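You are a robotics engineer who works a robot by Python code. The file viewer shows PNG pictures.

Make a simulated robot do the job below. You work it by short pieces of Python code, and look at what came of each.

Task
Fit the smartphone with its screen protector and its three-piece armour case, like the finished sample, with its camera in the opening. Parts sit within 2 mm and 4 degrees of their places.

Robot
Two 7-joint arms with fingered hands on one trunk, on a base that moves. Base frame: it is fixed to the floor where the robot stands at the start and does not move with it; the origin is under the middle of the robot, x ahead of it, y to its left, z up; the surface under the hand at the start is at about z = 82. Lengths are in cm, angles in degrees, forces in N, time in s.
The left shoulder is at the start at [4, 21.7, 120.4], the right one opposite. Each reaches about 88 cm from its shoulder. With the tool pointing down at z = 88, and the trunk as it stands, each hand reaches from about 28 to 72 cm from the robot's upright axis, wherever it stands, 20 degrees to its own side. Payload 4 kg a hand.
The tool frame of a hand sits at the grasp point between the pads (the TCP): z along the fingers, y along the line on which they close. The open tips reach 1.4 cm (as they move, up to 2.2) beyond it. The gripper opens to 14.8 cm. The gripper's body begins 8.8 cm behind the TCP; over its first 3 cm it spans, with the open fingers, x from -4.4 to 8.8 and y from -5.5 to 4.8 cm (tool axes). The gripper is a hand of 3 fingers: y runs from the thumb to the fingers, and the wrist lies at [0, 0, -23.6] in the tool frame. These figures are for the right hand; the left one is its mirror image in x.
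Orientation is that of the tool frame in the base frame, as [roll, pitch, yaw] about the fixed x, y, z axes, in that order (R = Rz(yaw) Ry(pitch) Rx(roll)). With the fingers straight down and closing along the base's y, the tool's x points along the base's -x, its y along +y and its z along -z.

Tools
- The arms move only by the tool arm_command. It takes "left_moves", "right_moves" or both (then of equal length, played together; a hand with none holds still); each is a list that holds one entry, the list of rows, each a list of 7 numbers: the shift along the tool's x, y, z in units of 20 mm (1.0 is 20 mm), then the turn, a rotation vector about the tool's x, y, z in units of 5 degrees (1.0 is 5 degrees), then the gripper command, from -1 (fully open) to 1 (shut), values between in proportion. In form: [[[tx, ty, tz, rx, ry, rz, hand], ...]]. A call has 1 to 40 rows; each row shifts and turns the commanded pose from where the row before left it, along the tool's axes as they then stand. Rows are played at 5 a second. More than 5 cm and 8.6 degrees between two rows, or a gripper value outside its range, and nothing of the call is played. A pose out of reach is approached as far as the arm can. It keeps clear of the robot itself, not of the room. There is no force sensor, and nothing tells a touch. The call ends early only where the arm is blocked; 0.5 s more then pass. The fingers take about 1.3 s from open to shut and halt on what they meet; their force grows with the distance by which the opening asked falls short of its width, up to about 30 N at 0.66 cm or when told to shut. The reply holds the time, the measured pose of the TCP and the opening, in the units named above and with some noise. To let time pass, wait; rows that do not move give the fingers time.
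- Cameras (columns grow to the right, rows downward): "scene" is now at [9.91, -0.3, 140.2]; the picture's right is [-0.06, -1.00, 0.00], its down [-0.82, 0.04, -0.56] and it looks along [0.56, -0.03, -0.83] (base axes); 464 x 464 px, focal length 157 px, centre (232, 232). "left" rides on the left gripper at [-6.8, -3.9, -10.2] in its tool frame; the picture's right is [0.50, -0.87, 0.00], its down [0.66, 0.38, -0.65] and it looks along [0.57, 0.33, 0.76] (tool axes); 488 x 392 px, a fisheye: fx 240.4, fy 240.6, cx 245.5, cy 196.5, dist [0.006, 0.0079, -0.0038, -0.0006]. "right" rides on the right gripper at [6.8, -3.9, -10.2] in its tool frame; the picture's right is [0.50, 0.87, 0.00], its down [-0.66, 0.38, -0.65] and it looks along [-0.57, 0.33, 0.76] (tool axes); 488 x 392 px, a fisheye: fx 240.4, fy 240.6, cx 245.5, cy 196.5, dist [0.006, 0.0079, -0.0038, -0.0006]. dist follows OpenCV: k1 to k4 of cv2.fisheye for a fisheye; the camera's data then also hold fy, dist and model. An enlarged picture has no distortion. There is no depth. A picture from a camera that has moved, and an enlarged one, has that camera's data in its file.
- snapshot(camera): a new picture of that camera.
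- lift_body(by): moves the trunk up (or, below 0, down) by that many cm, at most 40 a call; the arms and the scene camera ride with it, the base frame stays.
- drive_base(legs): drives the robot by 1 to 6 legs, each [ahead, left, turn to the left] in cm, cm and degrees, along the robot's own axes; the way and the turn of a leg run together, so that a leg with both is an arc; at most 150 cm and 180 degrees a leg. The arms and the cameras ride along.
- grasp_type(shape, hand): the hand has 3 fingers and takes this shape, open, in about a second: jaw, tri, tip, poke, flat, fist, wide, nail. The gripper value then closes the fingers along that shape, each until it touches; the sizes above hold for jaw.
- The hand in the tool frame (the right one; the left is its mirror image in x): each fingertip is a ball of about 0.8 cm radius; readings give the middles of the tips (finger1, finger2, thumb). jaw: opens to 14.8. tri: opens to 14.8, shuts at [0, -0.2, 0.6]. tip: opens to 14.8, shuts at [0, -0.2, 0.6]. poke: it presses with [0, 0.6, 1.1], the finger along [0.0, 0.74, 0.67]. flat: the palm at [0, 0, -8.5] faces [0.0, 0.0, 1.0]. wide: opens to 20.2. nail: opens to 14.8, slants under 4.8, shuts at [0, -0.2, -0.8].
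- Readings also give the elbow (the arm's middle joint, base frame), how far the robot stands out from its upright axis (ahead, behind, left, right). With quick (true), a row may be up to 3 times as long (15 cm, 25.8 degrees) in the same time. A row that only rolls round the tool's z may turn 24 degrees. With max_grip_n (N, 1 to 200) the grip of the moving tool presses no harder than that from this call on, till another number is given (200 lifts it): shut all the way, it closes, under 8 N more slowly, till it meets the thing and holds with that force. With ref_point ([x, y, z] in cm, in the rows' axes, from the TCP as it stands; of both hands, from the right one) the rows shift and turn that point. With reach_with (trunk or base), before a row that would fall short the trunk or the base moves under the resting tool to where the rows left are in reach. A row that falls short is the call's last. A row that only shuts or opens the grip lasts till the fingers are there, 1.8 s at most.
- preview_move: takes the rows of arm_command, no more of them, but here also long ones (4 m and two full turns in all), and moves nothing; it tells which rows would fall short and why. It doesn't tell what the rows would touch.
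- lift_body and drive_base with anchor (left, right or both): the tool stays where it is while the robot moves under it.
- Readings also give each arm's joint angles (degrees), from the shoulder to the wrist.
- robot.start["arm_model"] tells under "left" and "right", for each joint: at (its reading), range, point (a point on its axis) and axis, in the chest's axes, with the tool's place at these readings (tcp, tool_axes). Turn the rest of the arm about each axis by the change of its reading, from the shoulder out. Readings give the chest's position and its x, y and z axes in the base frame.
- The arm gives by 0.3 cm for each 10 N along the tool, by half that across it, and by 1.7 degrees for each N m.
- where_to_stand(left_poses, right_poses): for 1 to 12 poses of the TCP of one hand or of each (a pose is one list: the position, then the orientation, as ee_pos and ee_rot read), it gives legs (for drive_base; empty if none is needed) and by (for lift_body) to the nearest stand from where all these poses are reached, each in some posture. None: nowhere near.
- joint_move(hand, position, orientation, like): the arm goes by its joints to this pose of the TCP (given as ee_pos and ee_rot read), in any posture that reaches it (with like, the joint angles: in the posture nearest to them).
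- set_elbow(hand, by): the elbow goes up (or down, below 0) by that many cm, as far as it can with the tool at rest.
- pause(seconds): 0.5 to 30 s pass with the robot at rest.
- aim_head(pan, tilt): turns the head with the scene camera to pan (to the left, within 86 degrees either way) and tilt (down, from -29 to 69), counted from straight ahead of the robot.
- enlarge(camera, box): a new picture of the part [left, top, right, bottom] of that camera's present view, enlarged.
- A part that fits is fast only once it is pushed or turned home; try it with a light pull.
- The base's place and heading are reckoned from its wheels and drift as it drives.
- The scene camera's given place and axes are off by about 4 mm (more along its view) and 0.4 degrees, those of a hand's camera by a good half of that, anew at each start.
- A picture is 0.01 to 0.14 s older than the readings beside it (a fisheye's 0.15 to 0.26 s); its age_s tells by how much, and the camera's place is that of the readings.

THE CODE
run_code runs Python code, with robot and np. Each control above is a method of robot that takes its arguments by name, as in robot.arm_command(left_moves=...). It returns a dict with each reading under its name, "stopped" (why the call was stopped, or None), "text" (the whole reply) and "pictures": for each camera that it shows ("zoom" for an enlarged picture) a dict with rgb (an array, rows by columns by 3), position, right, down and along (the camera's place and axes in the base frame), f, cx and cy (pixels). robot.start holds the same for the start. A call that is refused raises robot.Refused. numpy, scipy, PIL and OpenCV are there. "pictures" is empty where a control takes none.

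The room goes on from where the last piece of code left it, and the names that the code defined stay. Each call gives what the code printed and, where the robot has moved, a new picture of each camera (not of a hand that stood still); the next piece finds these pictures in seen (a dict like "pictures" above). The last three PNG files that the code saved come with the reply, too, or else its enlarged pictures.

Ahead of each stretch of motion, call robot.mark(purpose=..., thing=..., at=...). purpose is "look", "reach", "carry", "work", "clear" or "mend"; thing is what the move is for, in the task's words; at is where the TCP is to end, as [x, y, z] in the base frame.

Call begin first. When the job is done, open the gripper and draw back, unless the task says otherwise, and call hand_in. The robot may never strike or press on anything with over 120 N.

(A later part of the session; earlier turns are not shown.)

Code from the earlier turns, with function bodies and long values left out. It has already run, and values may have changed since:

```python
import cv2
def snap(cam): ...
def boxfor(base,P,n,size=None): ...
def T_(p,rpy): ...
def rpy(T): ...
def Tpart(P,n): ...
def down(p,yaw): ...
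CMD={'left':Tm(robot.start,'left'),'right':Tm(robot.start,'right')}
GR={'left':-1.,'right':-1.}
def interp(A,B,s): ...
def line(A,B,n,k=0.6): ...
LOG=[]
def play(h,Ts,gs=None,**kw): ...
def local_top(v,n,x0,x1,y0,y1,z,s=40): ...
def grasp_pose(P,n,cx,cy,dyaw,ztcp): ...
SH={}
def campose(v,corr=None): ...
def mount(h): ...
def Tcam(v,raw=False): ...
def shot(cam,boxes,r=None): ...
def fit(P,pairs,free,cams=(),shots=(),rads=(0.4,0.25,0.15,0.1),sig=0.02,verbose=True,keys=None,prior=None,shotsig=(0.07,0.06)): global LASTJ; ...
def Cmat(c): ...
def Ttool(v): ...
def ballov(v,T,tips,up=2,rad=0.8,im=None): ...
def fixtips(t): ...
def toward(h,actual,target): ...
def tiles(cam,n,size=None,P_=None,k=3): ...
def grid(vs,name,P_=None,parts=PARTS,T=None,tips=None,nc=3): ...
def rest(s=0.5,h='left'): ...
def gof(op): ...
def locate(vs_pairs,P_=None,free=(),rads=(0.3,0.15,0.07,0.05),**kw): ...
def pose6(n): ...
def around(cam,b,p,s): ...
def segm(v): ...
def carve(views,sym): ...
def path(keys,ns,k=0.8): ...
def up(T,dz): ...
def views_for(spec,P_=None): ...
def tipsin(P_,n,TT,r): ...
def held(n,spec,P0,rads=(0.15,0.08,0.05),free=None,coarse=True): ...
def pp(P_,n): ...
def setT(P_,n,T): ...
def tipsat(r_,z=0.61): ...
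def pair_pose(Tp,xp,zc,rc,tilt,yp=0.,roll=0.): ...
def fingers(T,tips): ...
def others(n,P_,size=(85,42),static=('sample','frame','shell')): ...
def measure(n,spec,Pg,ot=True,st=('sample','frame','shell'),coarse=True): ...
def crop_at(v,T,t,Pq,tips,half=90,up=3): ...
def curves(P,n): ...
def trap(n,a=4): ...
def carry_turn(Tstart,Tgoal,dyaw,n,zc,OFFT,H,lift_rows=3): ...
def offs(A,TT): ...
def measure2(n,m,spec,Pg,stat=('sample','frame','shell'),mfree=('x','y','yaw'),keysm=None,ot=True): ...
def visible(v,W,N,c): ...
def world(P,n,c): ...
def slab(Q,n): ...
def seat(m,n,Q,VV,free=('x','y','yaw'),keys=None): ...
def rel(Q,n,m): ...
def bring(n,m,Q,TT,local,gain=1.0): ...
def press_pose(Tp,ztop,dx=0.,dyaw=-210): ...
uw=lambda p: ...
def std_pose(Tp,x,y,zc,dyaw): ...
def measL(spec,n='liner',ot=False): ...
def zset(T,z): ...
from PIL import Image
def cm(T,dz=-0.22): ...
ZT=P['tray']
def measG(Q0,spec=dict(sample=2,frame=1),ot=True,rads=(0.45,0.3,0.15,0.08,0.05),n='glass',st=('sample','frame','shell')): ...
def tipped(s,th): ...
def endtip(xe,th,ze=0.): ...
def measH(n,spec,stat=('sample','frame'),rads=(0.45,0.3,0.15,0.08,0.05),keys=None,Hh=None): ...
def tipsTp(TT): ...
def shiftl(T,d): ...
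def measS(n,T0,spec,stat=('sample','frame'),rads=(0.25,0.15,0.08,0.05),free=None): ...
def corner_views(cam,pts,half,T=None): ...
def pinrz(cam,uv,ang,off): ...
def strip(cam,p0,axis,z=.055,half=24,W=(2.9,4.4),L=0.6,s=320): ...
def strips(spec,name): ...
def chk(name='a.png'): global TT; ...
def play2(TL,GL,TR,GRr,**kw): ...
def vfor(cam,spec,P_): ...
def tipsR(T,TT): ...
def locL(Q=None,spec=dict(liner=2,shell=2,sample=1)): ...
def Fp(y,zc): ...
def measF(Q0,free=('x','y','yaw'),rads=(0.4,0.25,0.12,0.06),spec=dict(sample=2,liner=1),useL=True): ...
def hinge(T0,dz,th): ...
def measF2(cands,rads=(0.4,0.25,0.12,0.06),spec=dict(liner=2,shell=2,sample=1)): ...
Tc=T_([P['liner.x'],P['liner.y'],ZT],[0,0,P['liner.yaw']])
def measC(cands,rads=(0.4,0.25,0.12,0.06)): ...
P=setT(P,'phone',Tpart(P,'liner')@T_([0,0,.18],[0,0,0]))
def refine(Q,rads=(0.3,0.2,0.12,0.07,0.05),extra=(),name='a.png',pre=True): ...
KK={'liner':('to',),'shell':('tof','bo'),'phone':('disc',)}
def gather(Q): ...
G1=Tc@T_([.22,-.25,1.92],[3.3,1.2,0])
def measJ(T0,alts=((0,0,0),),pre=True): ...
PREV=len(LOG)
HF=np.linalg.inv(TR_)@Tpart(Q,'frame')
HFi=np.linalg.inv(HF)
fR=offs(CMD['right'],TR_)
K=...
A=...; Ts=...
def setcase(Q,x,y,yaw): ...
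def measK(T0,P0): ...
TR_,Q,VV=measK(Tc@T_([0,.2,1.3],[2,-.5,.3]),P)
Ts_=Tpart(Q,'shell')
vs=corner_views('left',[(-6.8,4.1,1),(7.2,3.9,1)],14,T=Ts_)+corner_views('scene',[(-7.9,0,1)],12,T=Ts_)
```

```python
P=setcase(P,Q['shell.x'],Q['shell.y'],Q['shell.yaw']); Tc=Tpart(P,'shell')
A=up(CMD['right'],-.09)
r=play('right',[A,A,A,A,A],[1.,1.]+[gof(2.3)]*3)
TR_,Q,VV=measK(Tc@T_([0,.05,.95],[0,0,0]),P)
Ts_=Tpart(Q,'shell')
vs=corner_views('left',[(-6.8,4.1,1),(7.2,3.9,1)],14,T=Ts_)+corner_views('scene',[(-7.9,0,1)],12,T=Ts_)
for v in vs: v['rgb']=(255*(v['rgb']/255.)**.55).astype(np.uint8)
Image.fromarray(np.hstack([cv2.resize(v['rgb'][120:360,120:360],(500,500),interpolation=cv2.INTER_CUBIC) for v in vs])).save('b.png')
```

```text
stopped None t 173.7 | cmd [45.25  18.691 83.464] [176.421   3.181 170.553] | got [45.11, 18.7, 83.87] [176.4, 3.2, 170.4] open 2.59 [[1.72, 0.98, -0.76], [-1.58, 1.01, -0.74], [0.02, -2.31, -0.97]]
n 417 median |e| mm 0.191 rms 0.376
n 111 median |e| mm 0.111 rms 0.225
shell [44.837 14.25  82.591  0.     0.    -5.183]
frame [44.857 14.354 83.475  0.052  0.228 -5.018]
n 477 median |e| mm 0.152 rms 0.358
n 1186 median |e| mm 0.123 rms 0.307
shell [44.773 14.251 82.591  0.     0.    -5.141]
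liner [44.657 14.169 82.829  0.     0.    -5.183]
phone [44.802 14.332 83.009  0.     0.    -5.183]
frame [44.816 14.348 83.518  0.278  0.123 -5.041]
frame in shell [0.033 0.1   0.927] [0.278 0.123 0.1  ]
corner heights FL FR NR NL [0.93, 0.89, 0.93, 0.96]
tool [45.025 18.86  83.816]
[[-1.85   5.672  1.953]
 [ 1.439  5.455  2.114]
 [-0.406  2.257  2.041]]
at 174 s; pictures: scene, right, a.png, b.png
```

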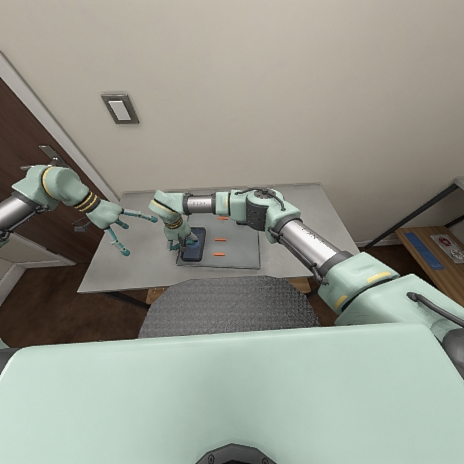

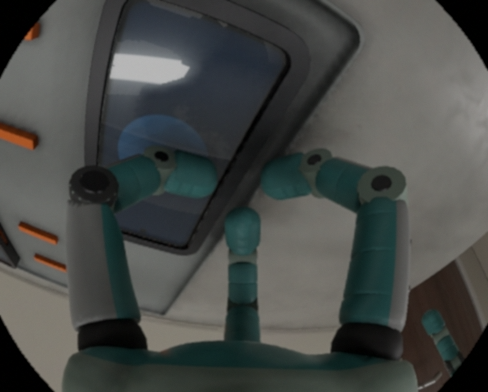

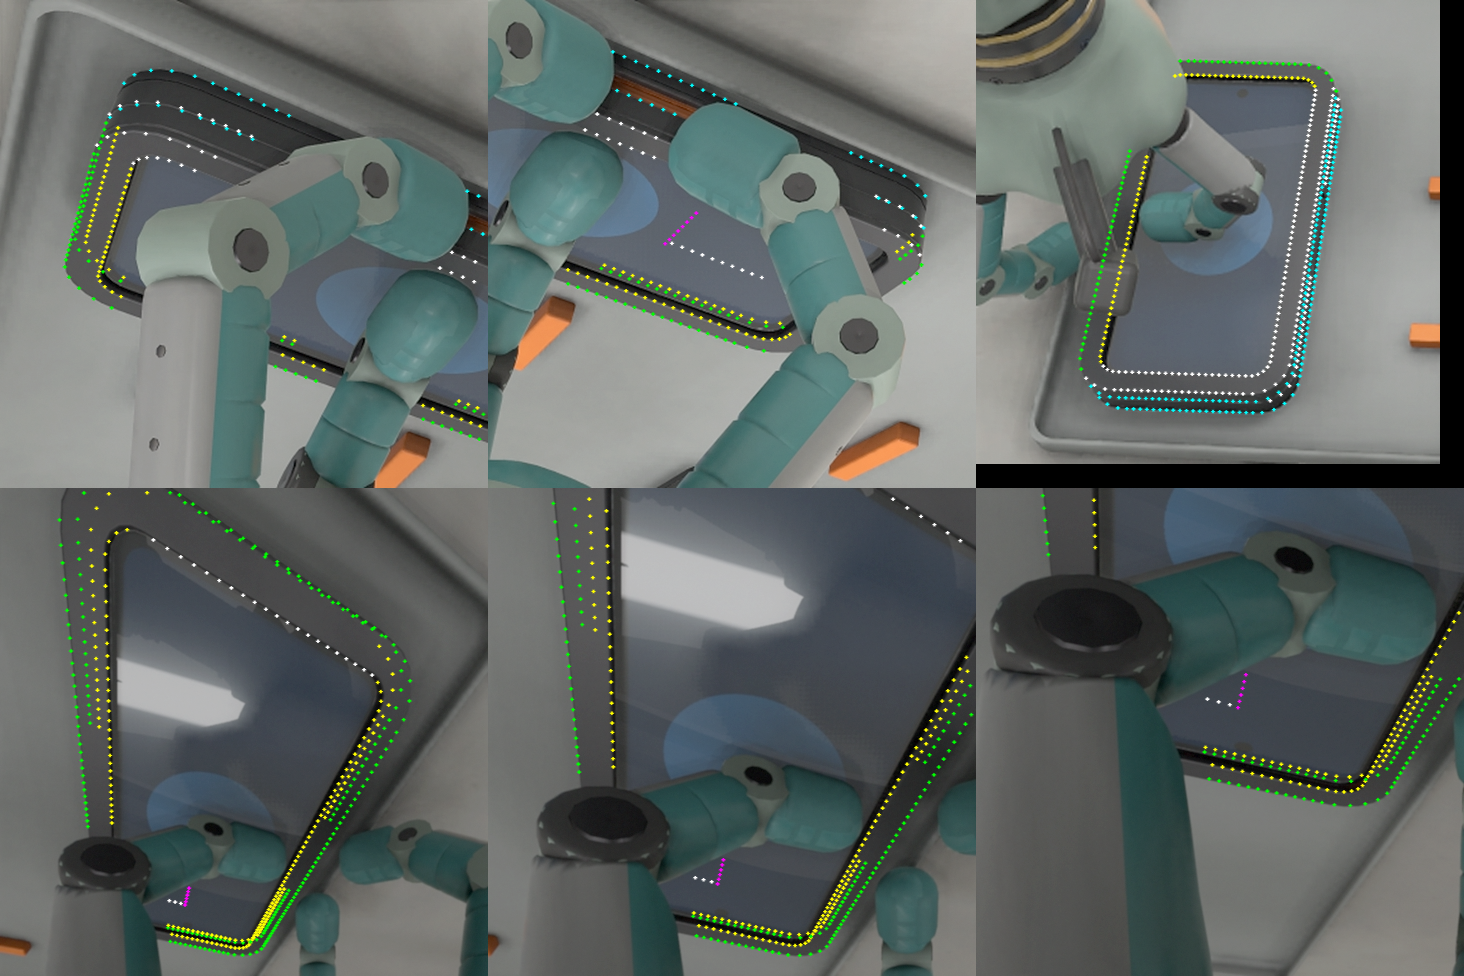

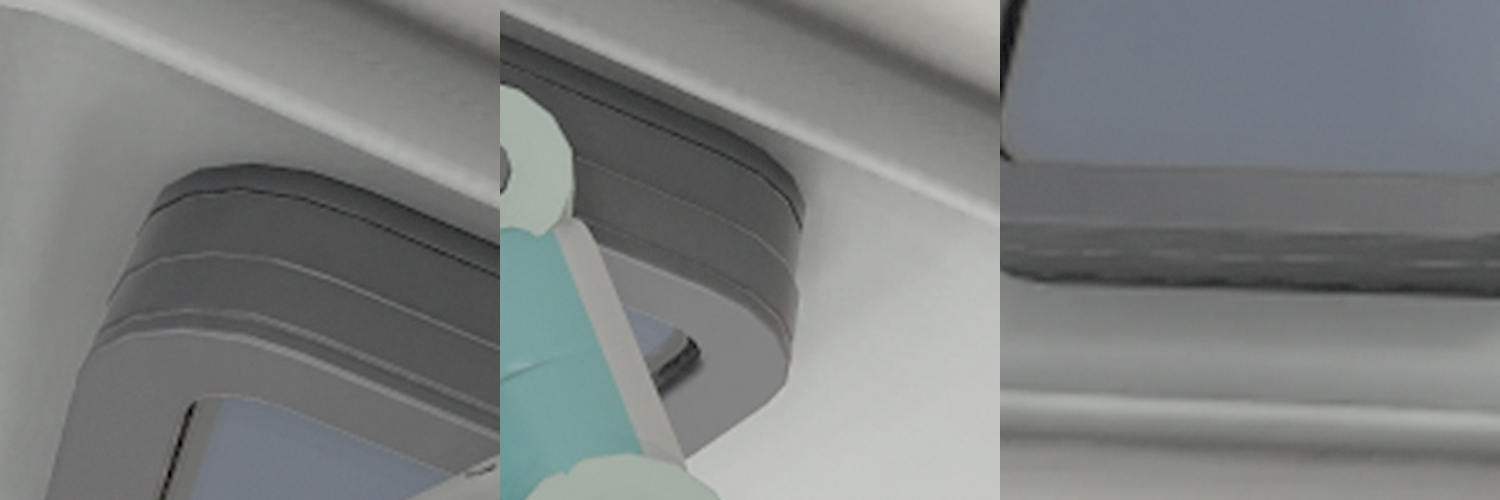

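```python
P=setcase(P,Q['shell.x'],Q['shell.y'],Q['shell.yaw']); P.update({k:Q[k] for k in Q if k.startswith('frame.')}); Tc=Tpart(P,'shell'); Tf=T_([Q['frame.x'],Q['frame.y'],ZT],[0,0,Q['frame.yaw']])
PF=Tf@down([0,1.27,1.62+.8+.6],180)
robot.mark(purpose='work',thing='armour case frame',at=[float(x) for x in PF[:3,3]])
A=CMD['right']; Hh=up(PF,.75); Hh[:3,3]+=[.08,-.03,-.1]
Ts=path([A,zset(interp(A,Hh,.05),A[2,3]+1.3),zset(interp(A,Hh,.5),Hh[2,3]+.1),Hh],8)+[Hh,Hh]
gs=[gof(2.3)]*3+list(np.linspace(gof(3.4),gof(8.35),4))+[gof(8.35)]*3
r=play('right',Ts,gs,max_grip_n=10)
TR_,Q,VV=measK(Tpart(P,'frame'),P)
print(tipsR(Tpart(Q,'frame'),TR_))
```

```text
stopped None t 176.1 | cmd [45.007 15.583 86.261] [180.      0.    174.959] | got [44.8, 15.59, 86.5] [-179.9, -0.2, 175.1] open 8.34 [[4.33, 2.51, 0.6], [-4.3, 2.46, 0.59], [-0.04, -5.0, 0.6]]
n 450 median |e| mm 0.206 rms 0.375
n 123 median |e| mm 0.141 rms 0.181
shell [44.841 14.266 82.591  0.     0.    -4.965]
frame [44.85  14.307 83.445 -0.052  0.44  -5.335]
n 433 median |e| mm 0.118 rms 0.363
n 1319 median |e| mm 0.103 rms 0.27
shell [44.743 14.263 82.591  0.     0.    -5.032]
liner [44.82  14.275 82.829  0.     0.    -4.965]
phone [44.79  14.325 83.009  0.     0.    -4.965]
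frame [44.789 14.331 83.48   0.031  0.084 -5.   ]
frame in shell [0.04  0.071 0.89 ] [0.031 0.084 0.031]
corner heights FL FR NR NL [0.88, 0.88, 0.9, 0.9]
tool [44.928 15.617 86.479]
[[-4.267  3.872  3.29 ]
 [ 4.363  3.827  3.289]
 [ 0.108 -3.636  3.295]]
[[-4.308  3.804  2.392]
 [ 4.322  3.755  2.403]
 [ 0.062 -3.705  2.408]]
at 176 s; pictures: scene, right, a.png
```

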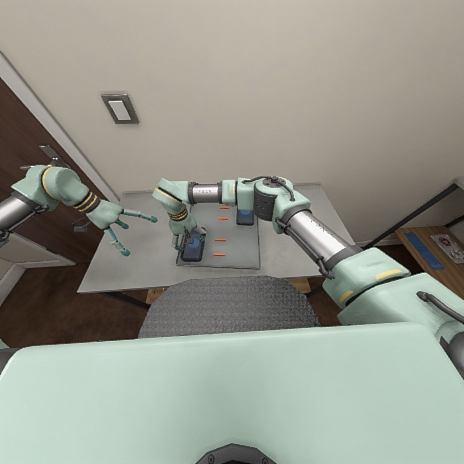

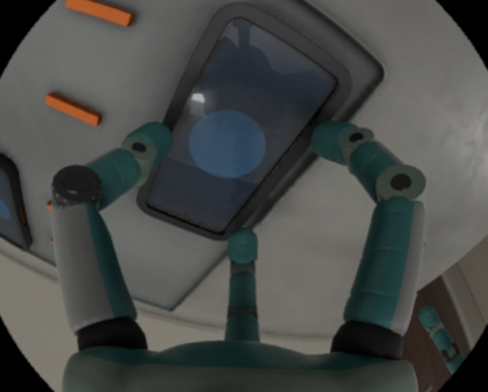

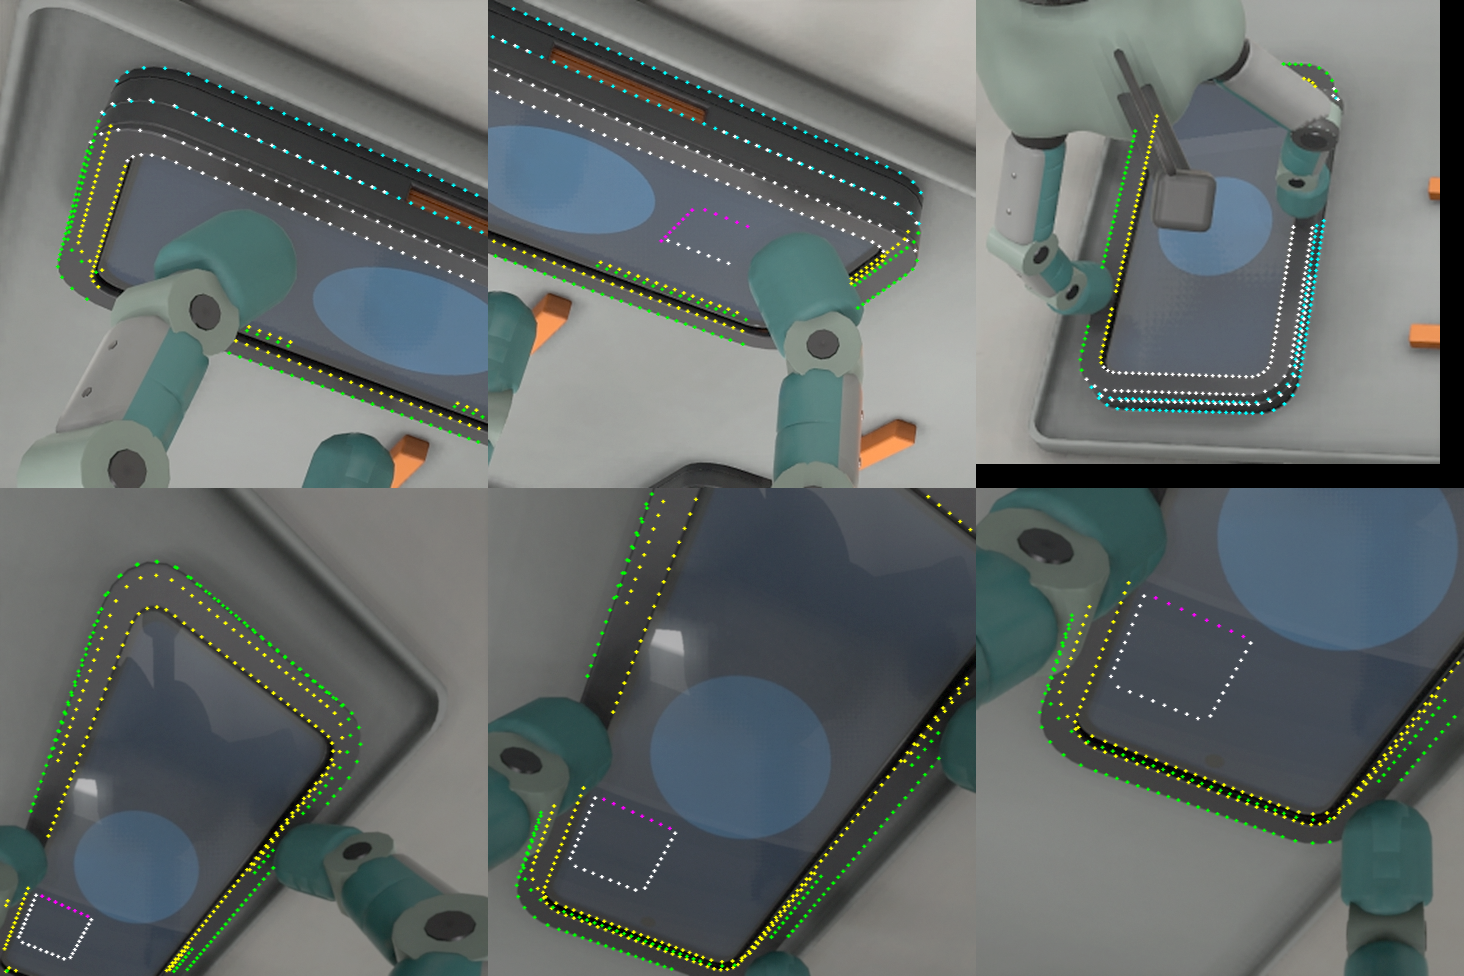

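```python
P.update({k:Q[k] for k in Q if k.startswith('frame.')})
A=CMD['right']; Pd=up(A,-.87-1.0); Pd[1,3]+=.06
r=play('right',[interp(A,Pd,s_) for s_ in (.2,.45,.68,.88,1,1,1)])
TR_,Q,VV=measK(Tpart(P,'frame'),P)
print(tipsR(Tpart(Q,'frame'),TR_))
```

```text
stopped None t 178.0 | cmd [45.007 15.643 84.391] [180.      0.    174.959] | got [44.91, 15.64, 85.48] [179.5, 0.0, 175.0] open 8.32 [[4.3, 2.37, 0.56], [-4.27, 2.35, 0.69], [-0.04, -5.0, 0.6]]
n 402 median |e| mm 0.152 rms 0.337
n 120 median |e| mm 0.075 rms 0.154
shell [44.85  14.269 82.591  0.     0.    -5.092]
frame [44.822 14.254 83.473 -0.204  0.208 -5.263]
n 448 median |e| mm 0.103 rms 0.225
n 1314 median |e| mm 0.101 rms 0.256
shell [44.775 14.271 82.591  0.     0.    -5.108]
liner [44.837 14.439 82.829  0.     0.    -5.092]
phone [44.827 14.335 83.009  0.     0.    -5.092]
frame [44.784 14.273 83.489 -0.024 -0.024 -5.061]
frame in shell [0.009 0.003 0.899] [-0.024 -0.024  0.047]
corner heights FL FR NR NL [0.9, 0.9, 0.9, 0.89]
tool [44.874 15.727 85.463]
[[-4.335  3.825  2.334]
 [ 4.235  3.821  2.197]
 [ 0.017 -3.537  2.235]]
[[-4.341  3.825  1.438]
 [ 4.229  3.814  1.298]
 [ 0.006 -3.54   1.335]]
at 178 s; pictures: scene, right, a.png
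```

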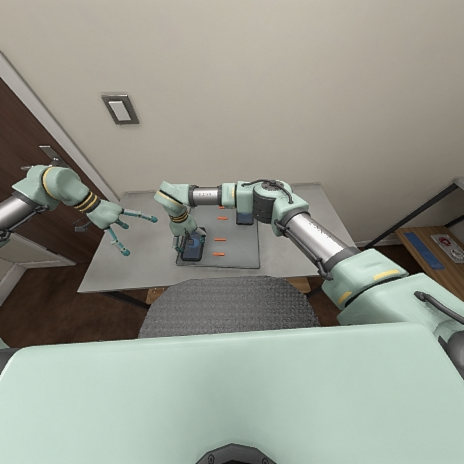

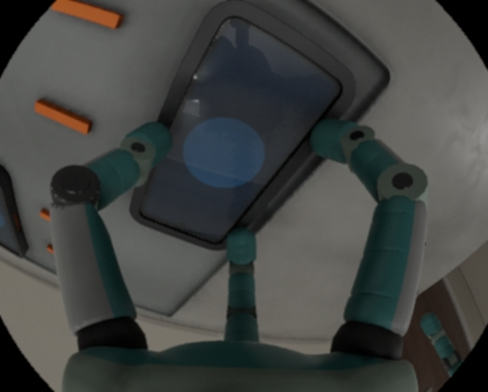

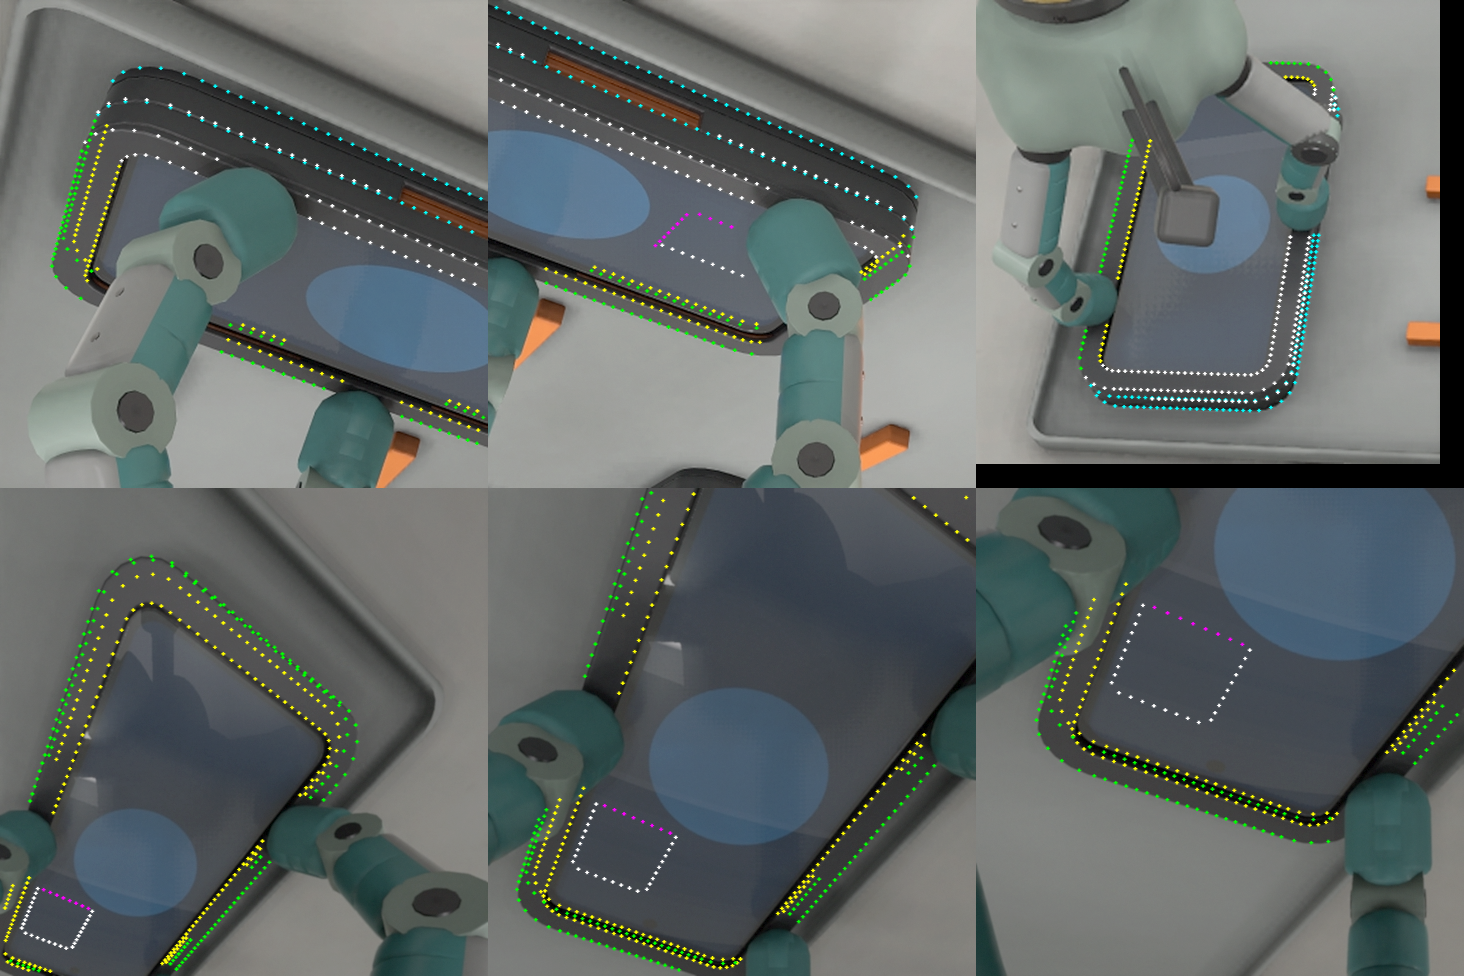

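```python
P=setcase(P,Q['shell.x'],Q['shell.y'],Q['shell.yaw']); P.update({k:Q[k] for k in Q if k.startswith('frame.')})
def seam(name,Q):
    Ts_=Tpart(Q,'shell')
    vs=corner_views('left',[(-7.2,3.8,.9),(7.4,3.7,.9)],14,T=Ts_)+corner_views('scene',[(-7.4,-3.6,.9)],12,T=Ts_)
    for v in vs: v['rgb']=(255*(v['rgb']/255.)**.55).astype(np.uint8)
    im=np.hstack([cv2.resize(v['rgb'][170:310,170:310],(490,490),interpolation=cv2.INTER_CUBIC) for v in vs]); return im
im0=seam('b.png',Q)
A=CMD['right']; A1=zset(A,85.0); A2=A1.copy(); A2[1,3]-=.55
r=play('right',[A1,interp(A1,A2,.4),interp(A1,A2,.8),A2,A2,A2])
TR_,Q,VV=measK(Tpart(P,'frame'),P); print(tipsR(Tpart(Q,'frame'),TR_))
Image.fromarray(np.vstack([im0,seam('b.png',Q)])).save('b.png')
```

```text
stopped None t 179.7 | cmd [45.007 15.093 85.   ] [180.      0.    174.959] | got [44.85, 15.28, 85.48] [179.5, 0.0, 175.2] open 8.56 [[4.32, 2.66, 0.65], [-4.24, 2.78, 0.64], [-0.04, -5.0, 0.6]]
n 416 median |e| mm 0.142 rms 0.363
n 113 median |e| mm 0.129 rms 0.229
shell [44.868 14.297 82.591  0.     0.    -4.878]
frame [44.812 14.27  83.468 -0.277  0.289 -5.287]
n 460 median |e| mm 0.13 rms 0.254
n 1328 median |e| mm 0.103 rms 0.251
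shell [44.776 14.3   82.591  0.     0.    -5.088]
liner [44.929 14.436 82.829  0.     0.    -4.878]
phone [44.824 14.365 83.009  0.     0.    -4.878]
frame [44.782 14.299 83.496 -0.093  0.073 -5.103]
frame in shell [ 0.006 -0.     0.905] [-0.093  0.073 -0.015]
corner heights FL FR NR NL [0.89, 0.9, 0.92, 0.91]
tool [44.827 15.326 85.51 ]
[[-4.373  3.67   2.288]
 [ 4.186  3.834  2.312]
 [ 0.026 -3.967  2.271]]
[[-4.382  3.667  1.384]
 [ 4.177  3.833  1.418]
 [ 0.02  -3.97   1.36 ]]
at 180 s; pictures: scene, right, a.png, b.png
```

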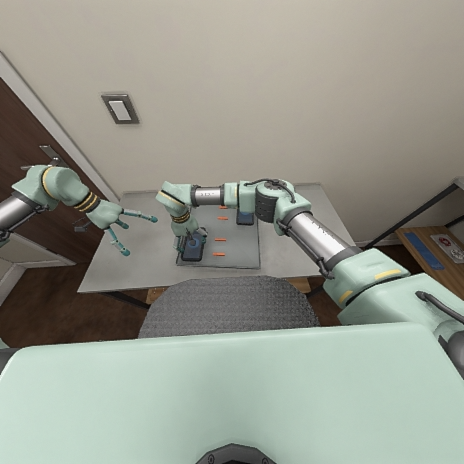

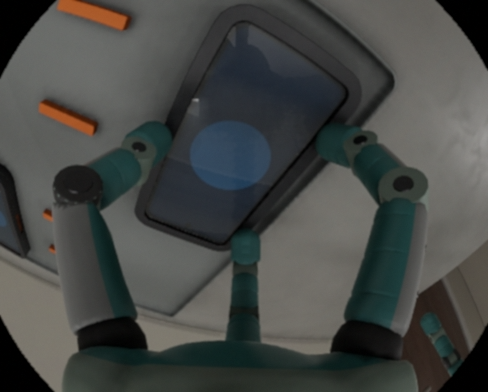

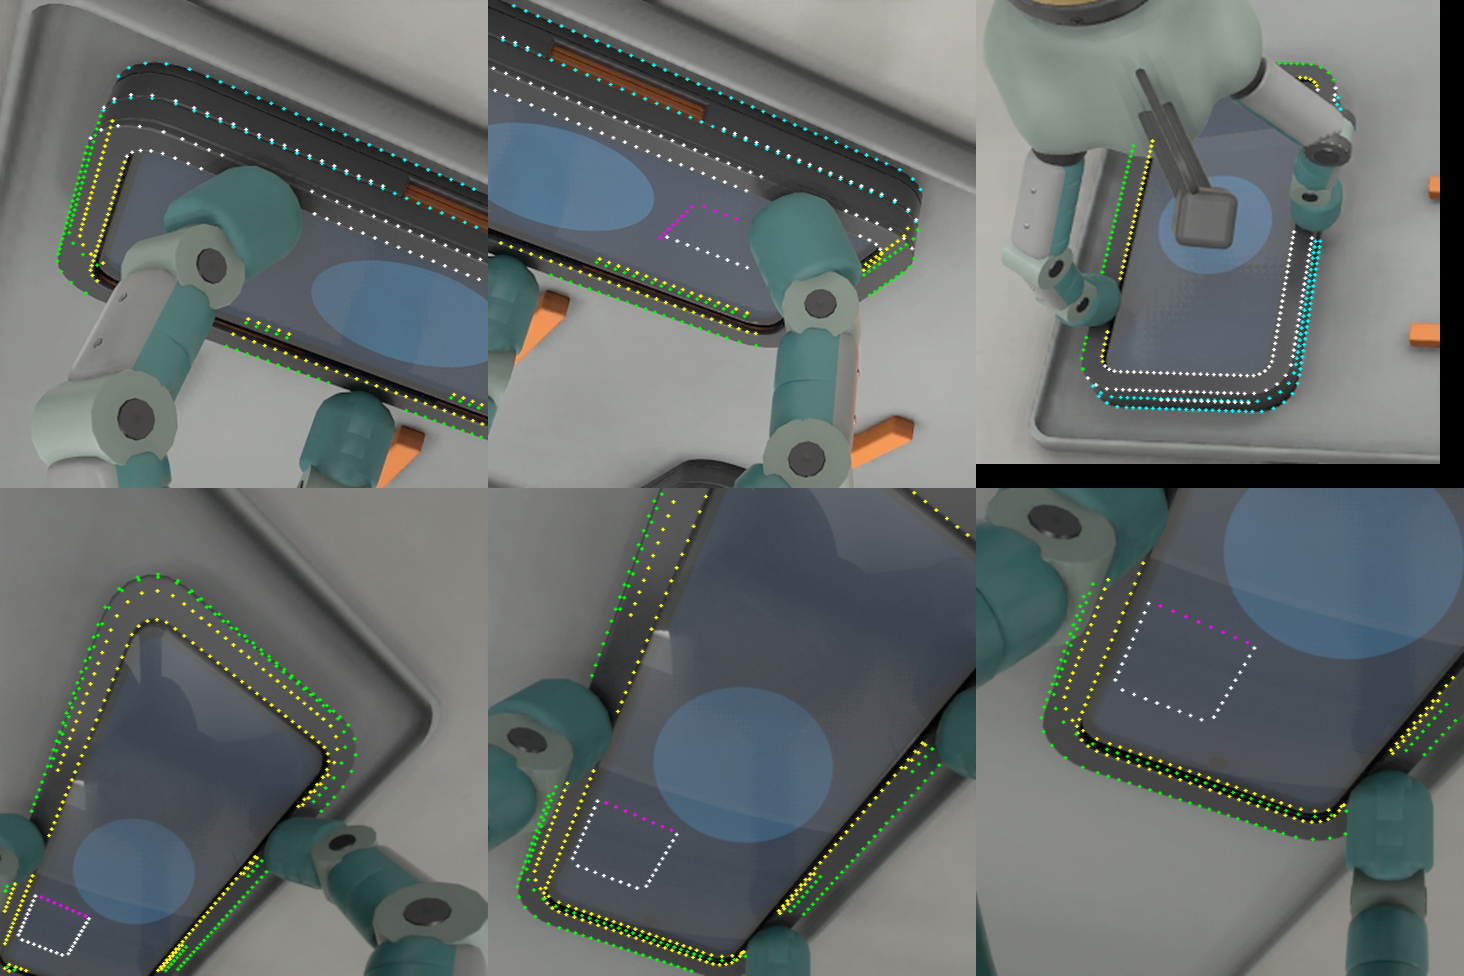

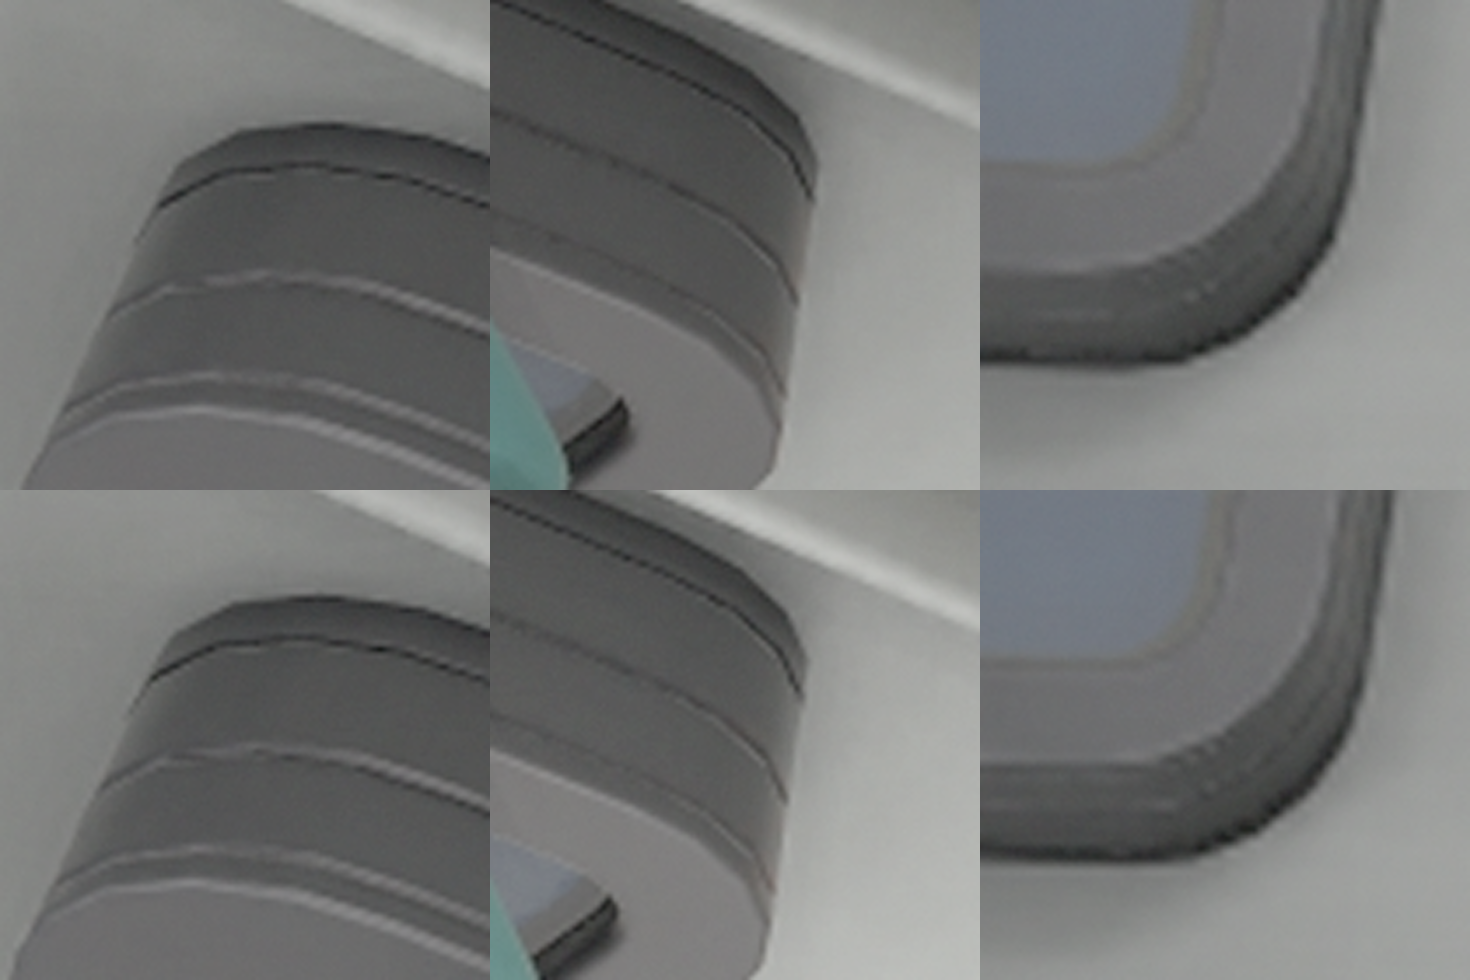

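```python
P=setcase(P,Q['shell.x'],Q['shell.y'],Q['shell.yaw']); P.update({k:Q[k] for k in Q if k.startswith('frame.')}); Tc=Tpart(P,'shell')
A=CMD['right']; A2=zset(A,89.0); A2[1,3]+=.3
robot.mark(purpose='clear',thing='armour case frame',at=[float(x) for x in A2[:3,3]])
r=play('right',line(A,A2,5)+[A2,A2])
TR_,Q,VV=measK(Tpart(P,'frame'),P)
ALL,VV=gather(Q)
for v,n in ALL: v.pop('mask',None)
Q2=fit(Q,[(v,'phone') for v in VV],['phone.x','phone.y','phone.z'],rads=(0.15,0.08,0.05),keys={'phone':('disc',)}); pp(Q2,'phone'); rel(Q2,'phone','shell'); print('disc height',Q2['phone.z']+.85-ZT,'sample',P['sample.hp'])
Tp=T_([Q['frame.x'],Q['frame.y'],ZT+1.27],[0,0,Q['frame.yaw']])
strips([('right',(-5.5,3.3,0),1,.055,24,(2.7,4.2)),('right',(-1.5,3.3,0),1,.055,24,(2.7,4.2)),('right',(2.5,3.3,0),1,.055,24,(2.7,4.2)),
        ('right',(-5.5,-3.3,0),1,.055,24,(2.7,4.2)),('right',(-2.5,-3.3,0),1,.055,24,(2.7,4.2)),('right',(5,-3.3,0),1,.055,24,(2.7,4.2)),
        ('right',(-7.1,-1,0),0,.055,24,(2.7,4.2)),('right',(-7.1,1.5,0),0,.055,24,(2.7,4.2)),('right',(7.1,0.8,0),0,.055,24,(2.7,4.2)),
        ('left',(-3,-3.3,0),1,.055,24,(2.7,4.2)),('left',(-7.1,0,0),0,.055,24,(2.7,4.2)),('left',(7.1,0,0),0,.055,24,(2.7,4.2))],'b.png')
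```

```text
stopped None t 181.3 | cmd [45.007 15.393 89.   ] [180.      0.    174.959] | got [44.82, 15.32, 89.25] [-180.0, 0.0, 175.0] open 8.43 [[4.25, 2.32, 0.63], [-4.35, 2.44, 0.57], [-0.04, -5.0, 0.6]]
n 507 median |e| mm 0.14 rms 0.335
n 134 median |e| mm 0.163 rms 0.18
shell [44.853 14.19  82.591  0.     0.    -5.139]
frame [44.809 14.184 83.461 -0.215  0.242 -5.213]
n 488 median |e| mm 0.096 rms 0.164
n 1461 median |e| mm 0.09 rms 0.237
shell [44.762 14.217 82.591  0.     0.    -5.139]
liner [44.856 14.222 82.829  0.     0.    -5.139]
phone [44.811 14.282 83.009  0.     0.    -5.139]
frame [44.765 14.226 83.496 -0.05   0.053 -5.091]
frame in shell [0.001 0.009 0.906] [-0.05   0.053  0.048]
corner heights FL FR NR NL [0.9, 0.9, 0.92, 0.91]
tool [44.859 15.447 89.103]
[[-4.272  3.538  5.886]
 [ 4.327  3.687  5.931]
 [ 0.042 -3.767  5.92 ]]
n 198 median |e| mm 0.086 rms 0.138
phone [44.799 14.279 83.018  0.     0.    -5.139]
phone in shell [0.031 0.065 0.428] [0. 0. 0.]
disc height 1.2777312348974306 sample 1.312489431696226
at 181 s; pictures: scene, right, a.png, b.png
```

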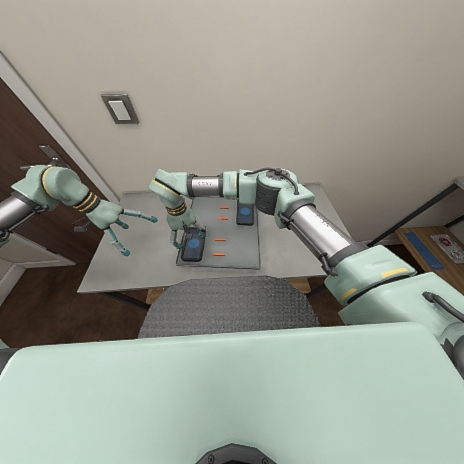

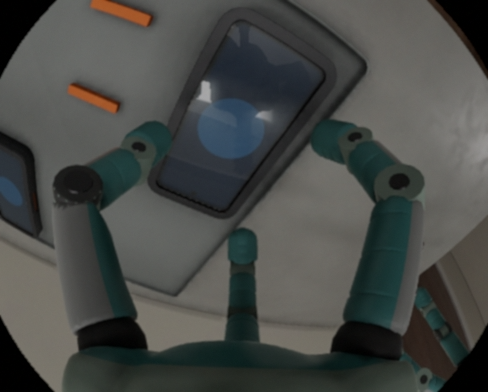

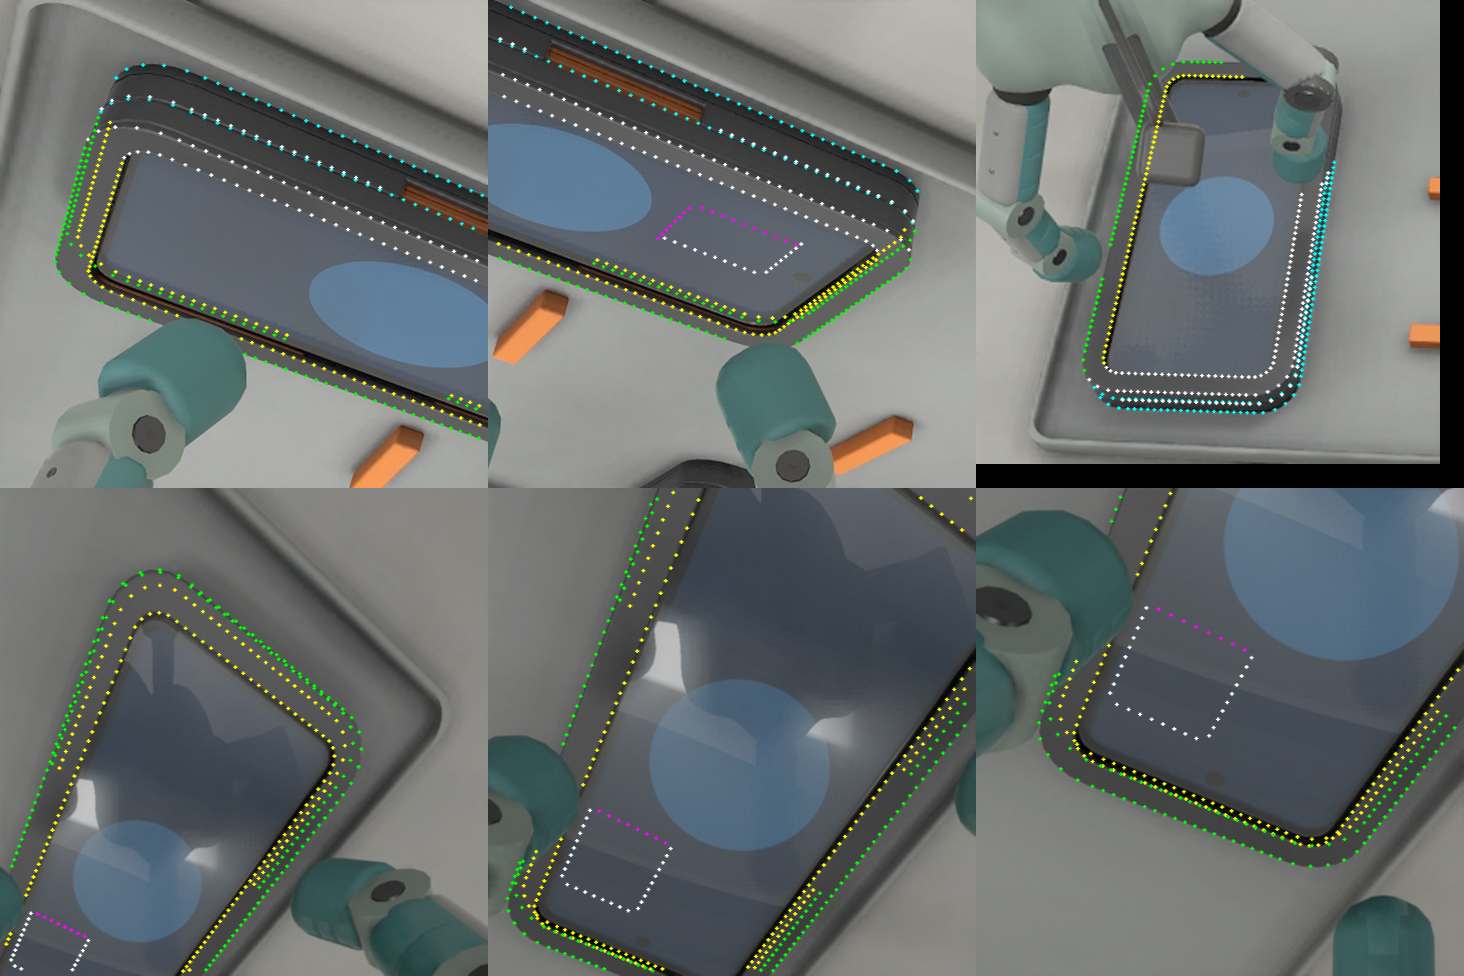

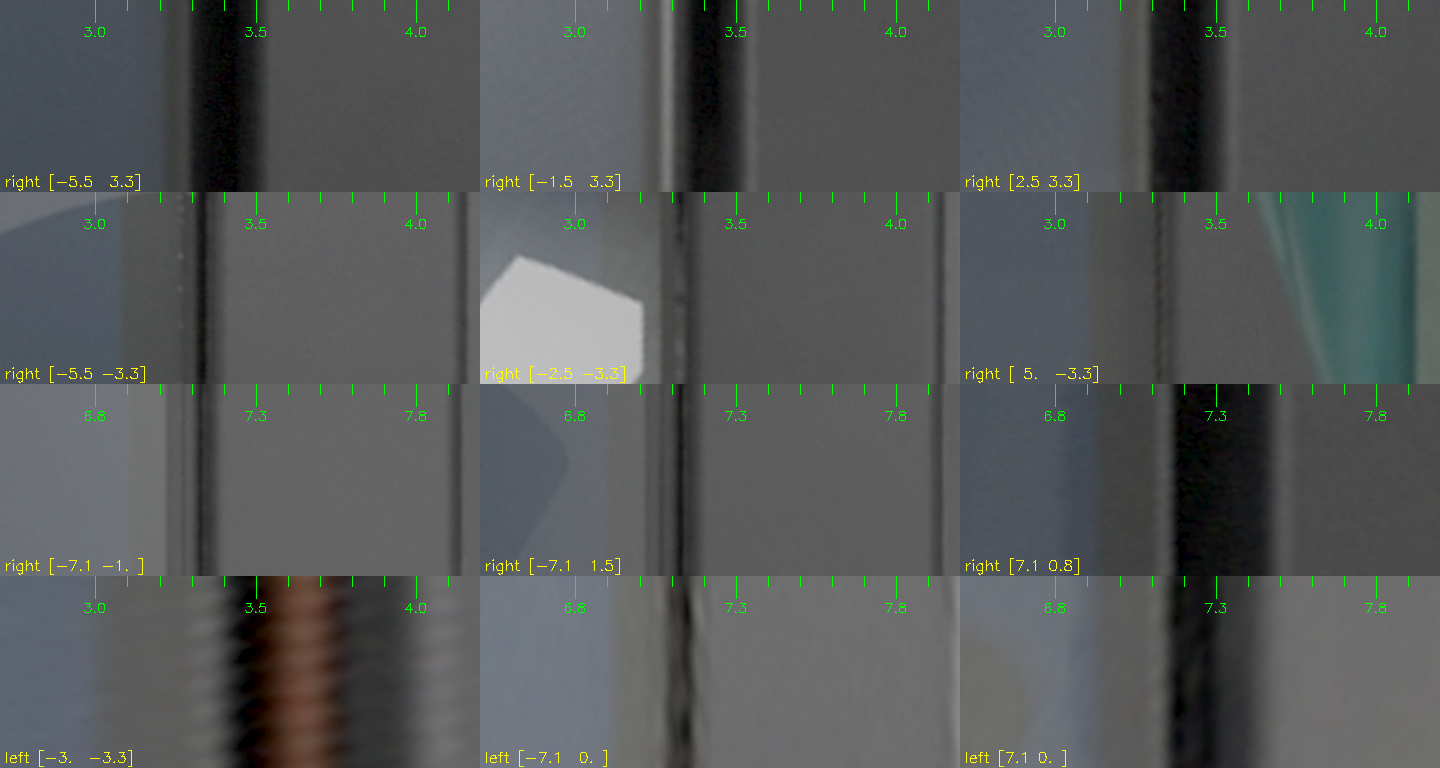

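```python
A=CMD['right']; E=A.copy(); E[:3,3]=[43,0,103]
robot.mark(purpose='clear',thing='armour case',at=[43.,0.,103.])
Ts=path([A,zset(interp(A,E,.3),96.0),E],10)+[E,E]
r=play('right',Ts,list(np.linspace(GR['right'],-1,5)[1:])+[-1.]*8)
vs=[]
for cam in ('scene','right','left'):
    b=snap(cam); b['shot']=len(LOG)
    vs+=shot(cam,[boxfor(b,P,'frame',size=None),boxfor(b,P,'sample',size=None)])
for v in vs: v['rgb']=(255*(v['rgb']/255.)**.7).astype(np.uint8)
grid([vs[0],vs[2],vs[4],vs[1],vs[3],vs[5]],'a.png',P,parts=())
b=snap('scene'); b['shot']=len(LOG); v=shot('scene',[boxfor(b,P,'sample',size=None)])[0]
Qs=fit(P,[(v,'sample')],['sample.x','sample.y','sample.yaw'],rads=(0.3,0.15,0.08)); pp(Qs,'sample'); pp(P,'sample')
print(r['left_opening'],r['right_opening'],r['left_ee_pos'],r['right_ee_pos'])
```

```text
stopped None t 183.8 | cmd [ 43.   0. 103.] [180.      0.    174.959] | got [42.97, 0.01, 103.29] [-180.0, 0.0, 175.0] open 14.8 [[7.12, 4.05, 0.65], [-7.17, 4.1, 0.57], [0.02, -8.2, 0.65]]
n 151 median |e| mm 0.119 rms 0.209
sample [61.618 -9.108 82.591  0.     0.    -5.861]
sample [61.616 -9.132 82.591  0.     0.    -5.915]
14.78 14.8 [44.97, 34.11, 93.08] [42.97, 0.01, 103.29]
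at 184 s; pictures: scene, right, a.png
```

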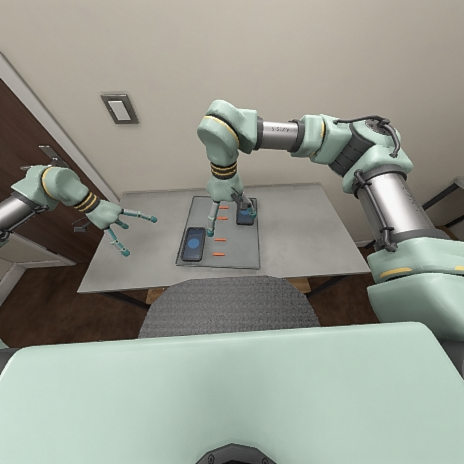

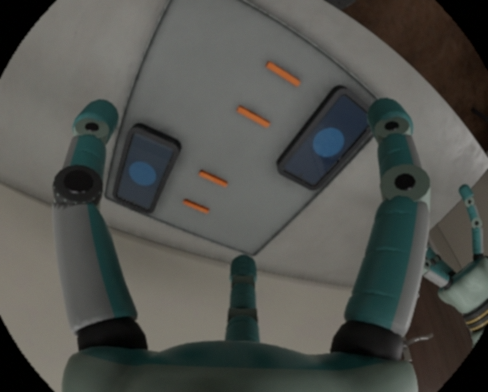

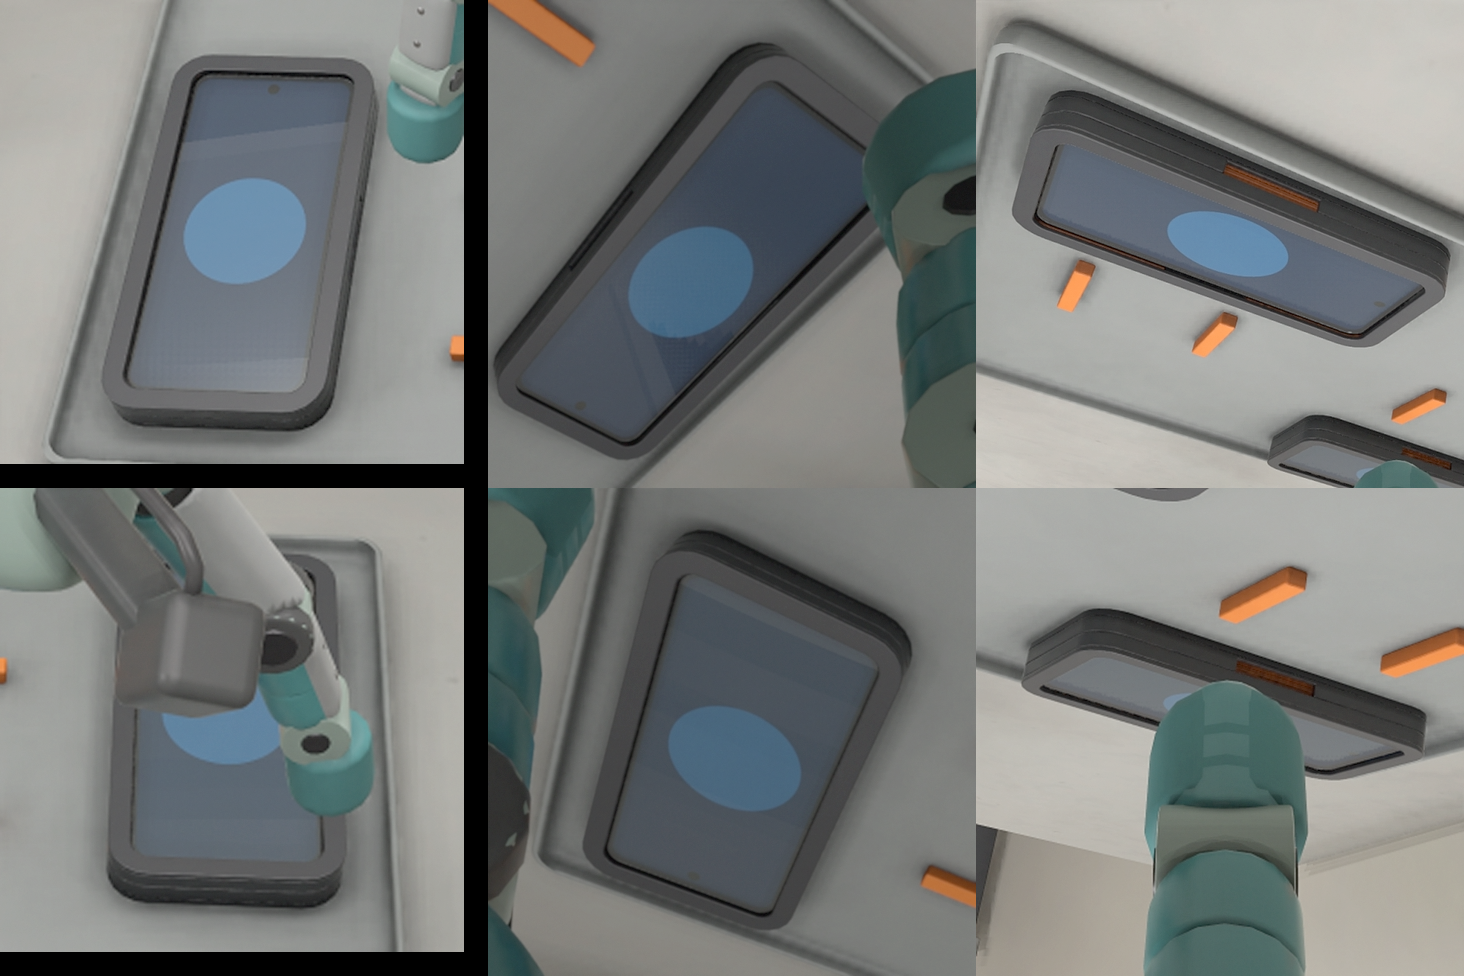

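Request:
hand_in()

```text
Handed in.
```

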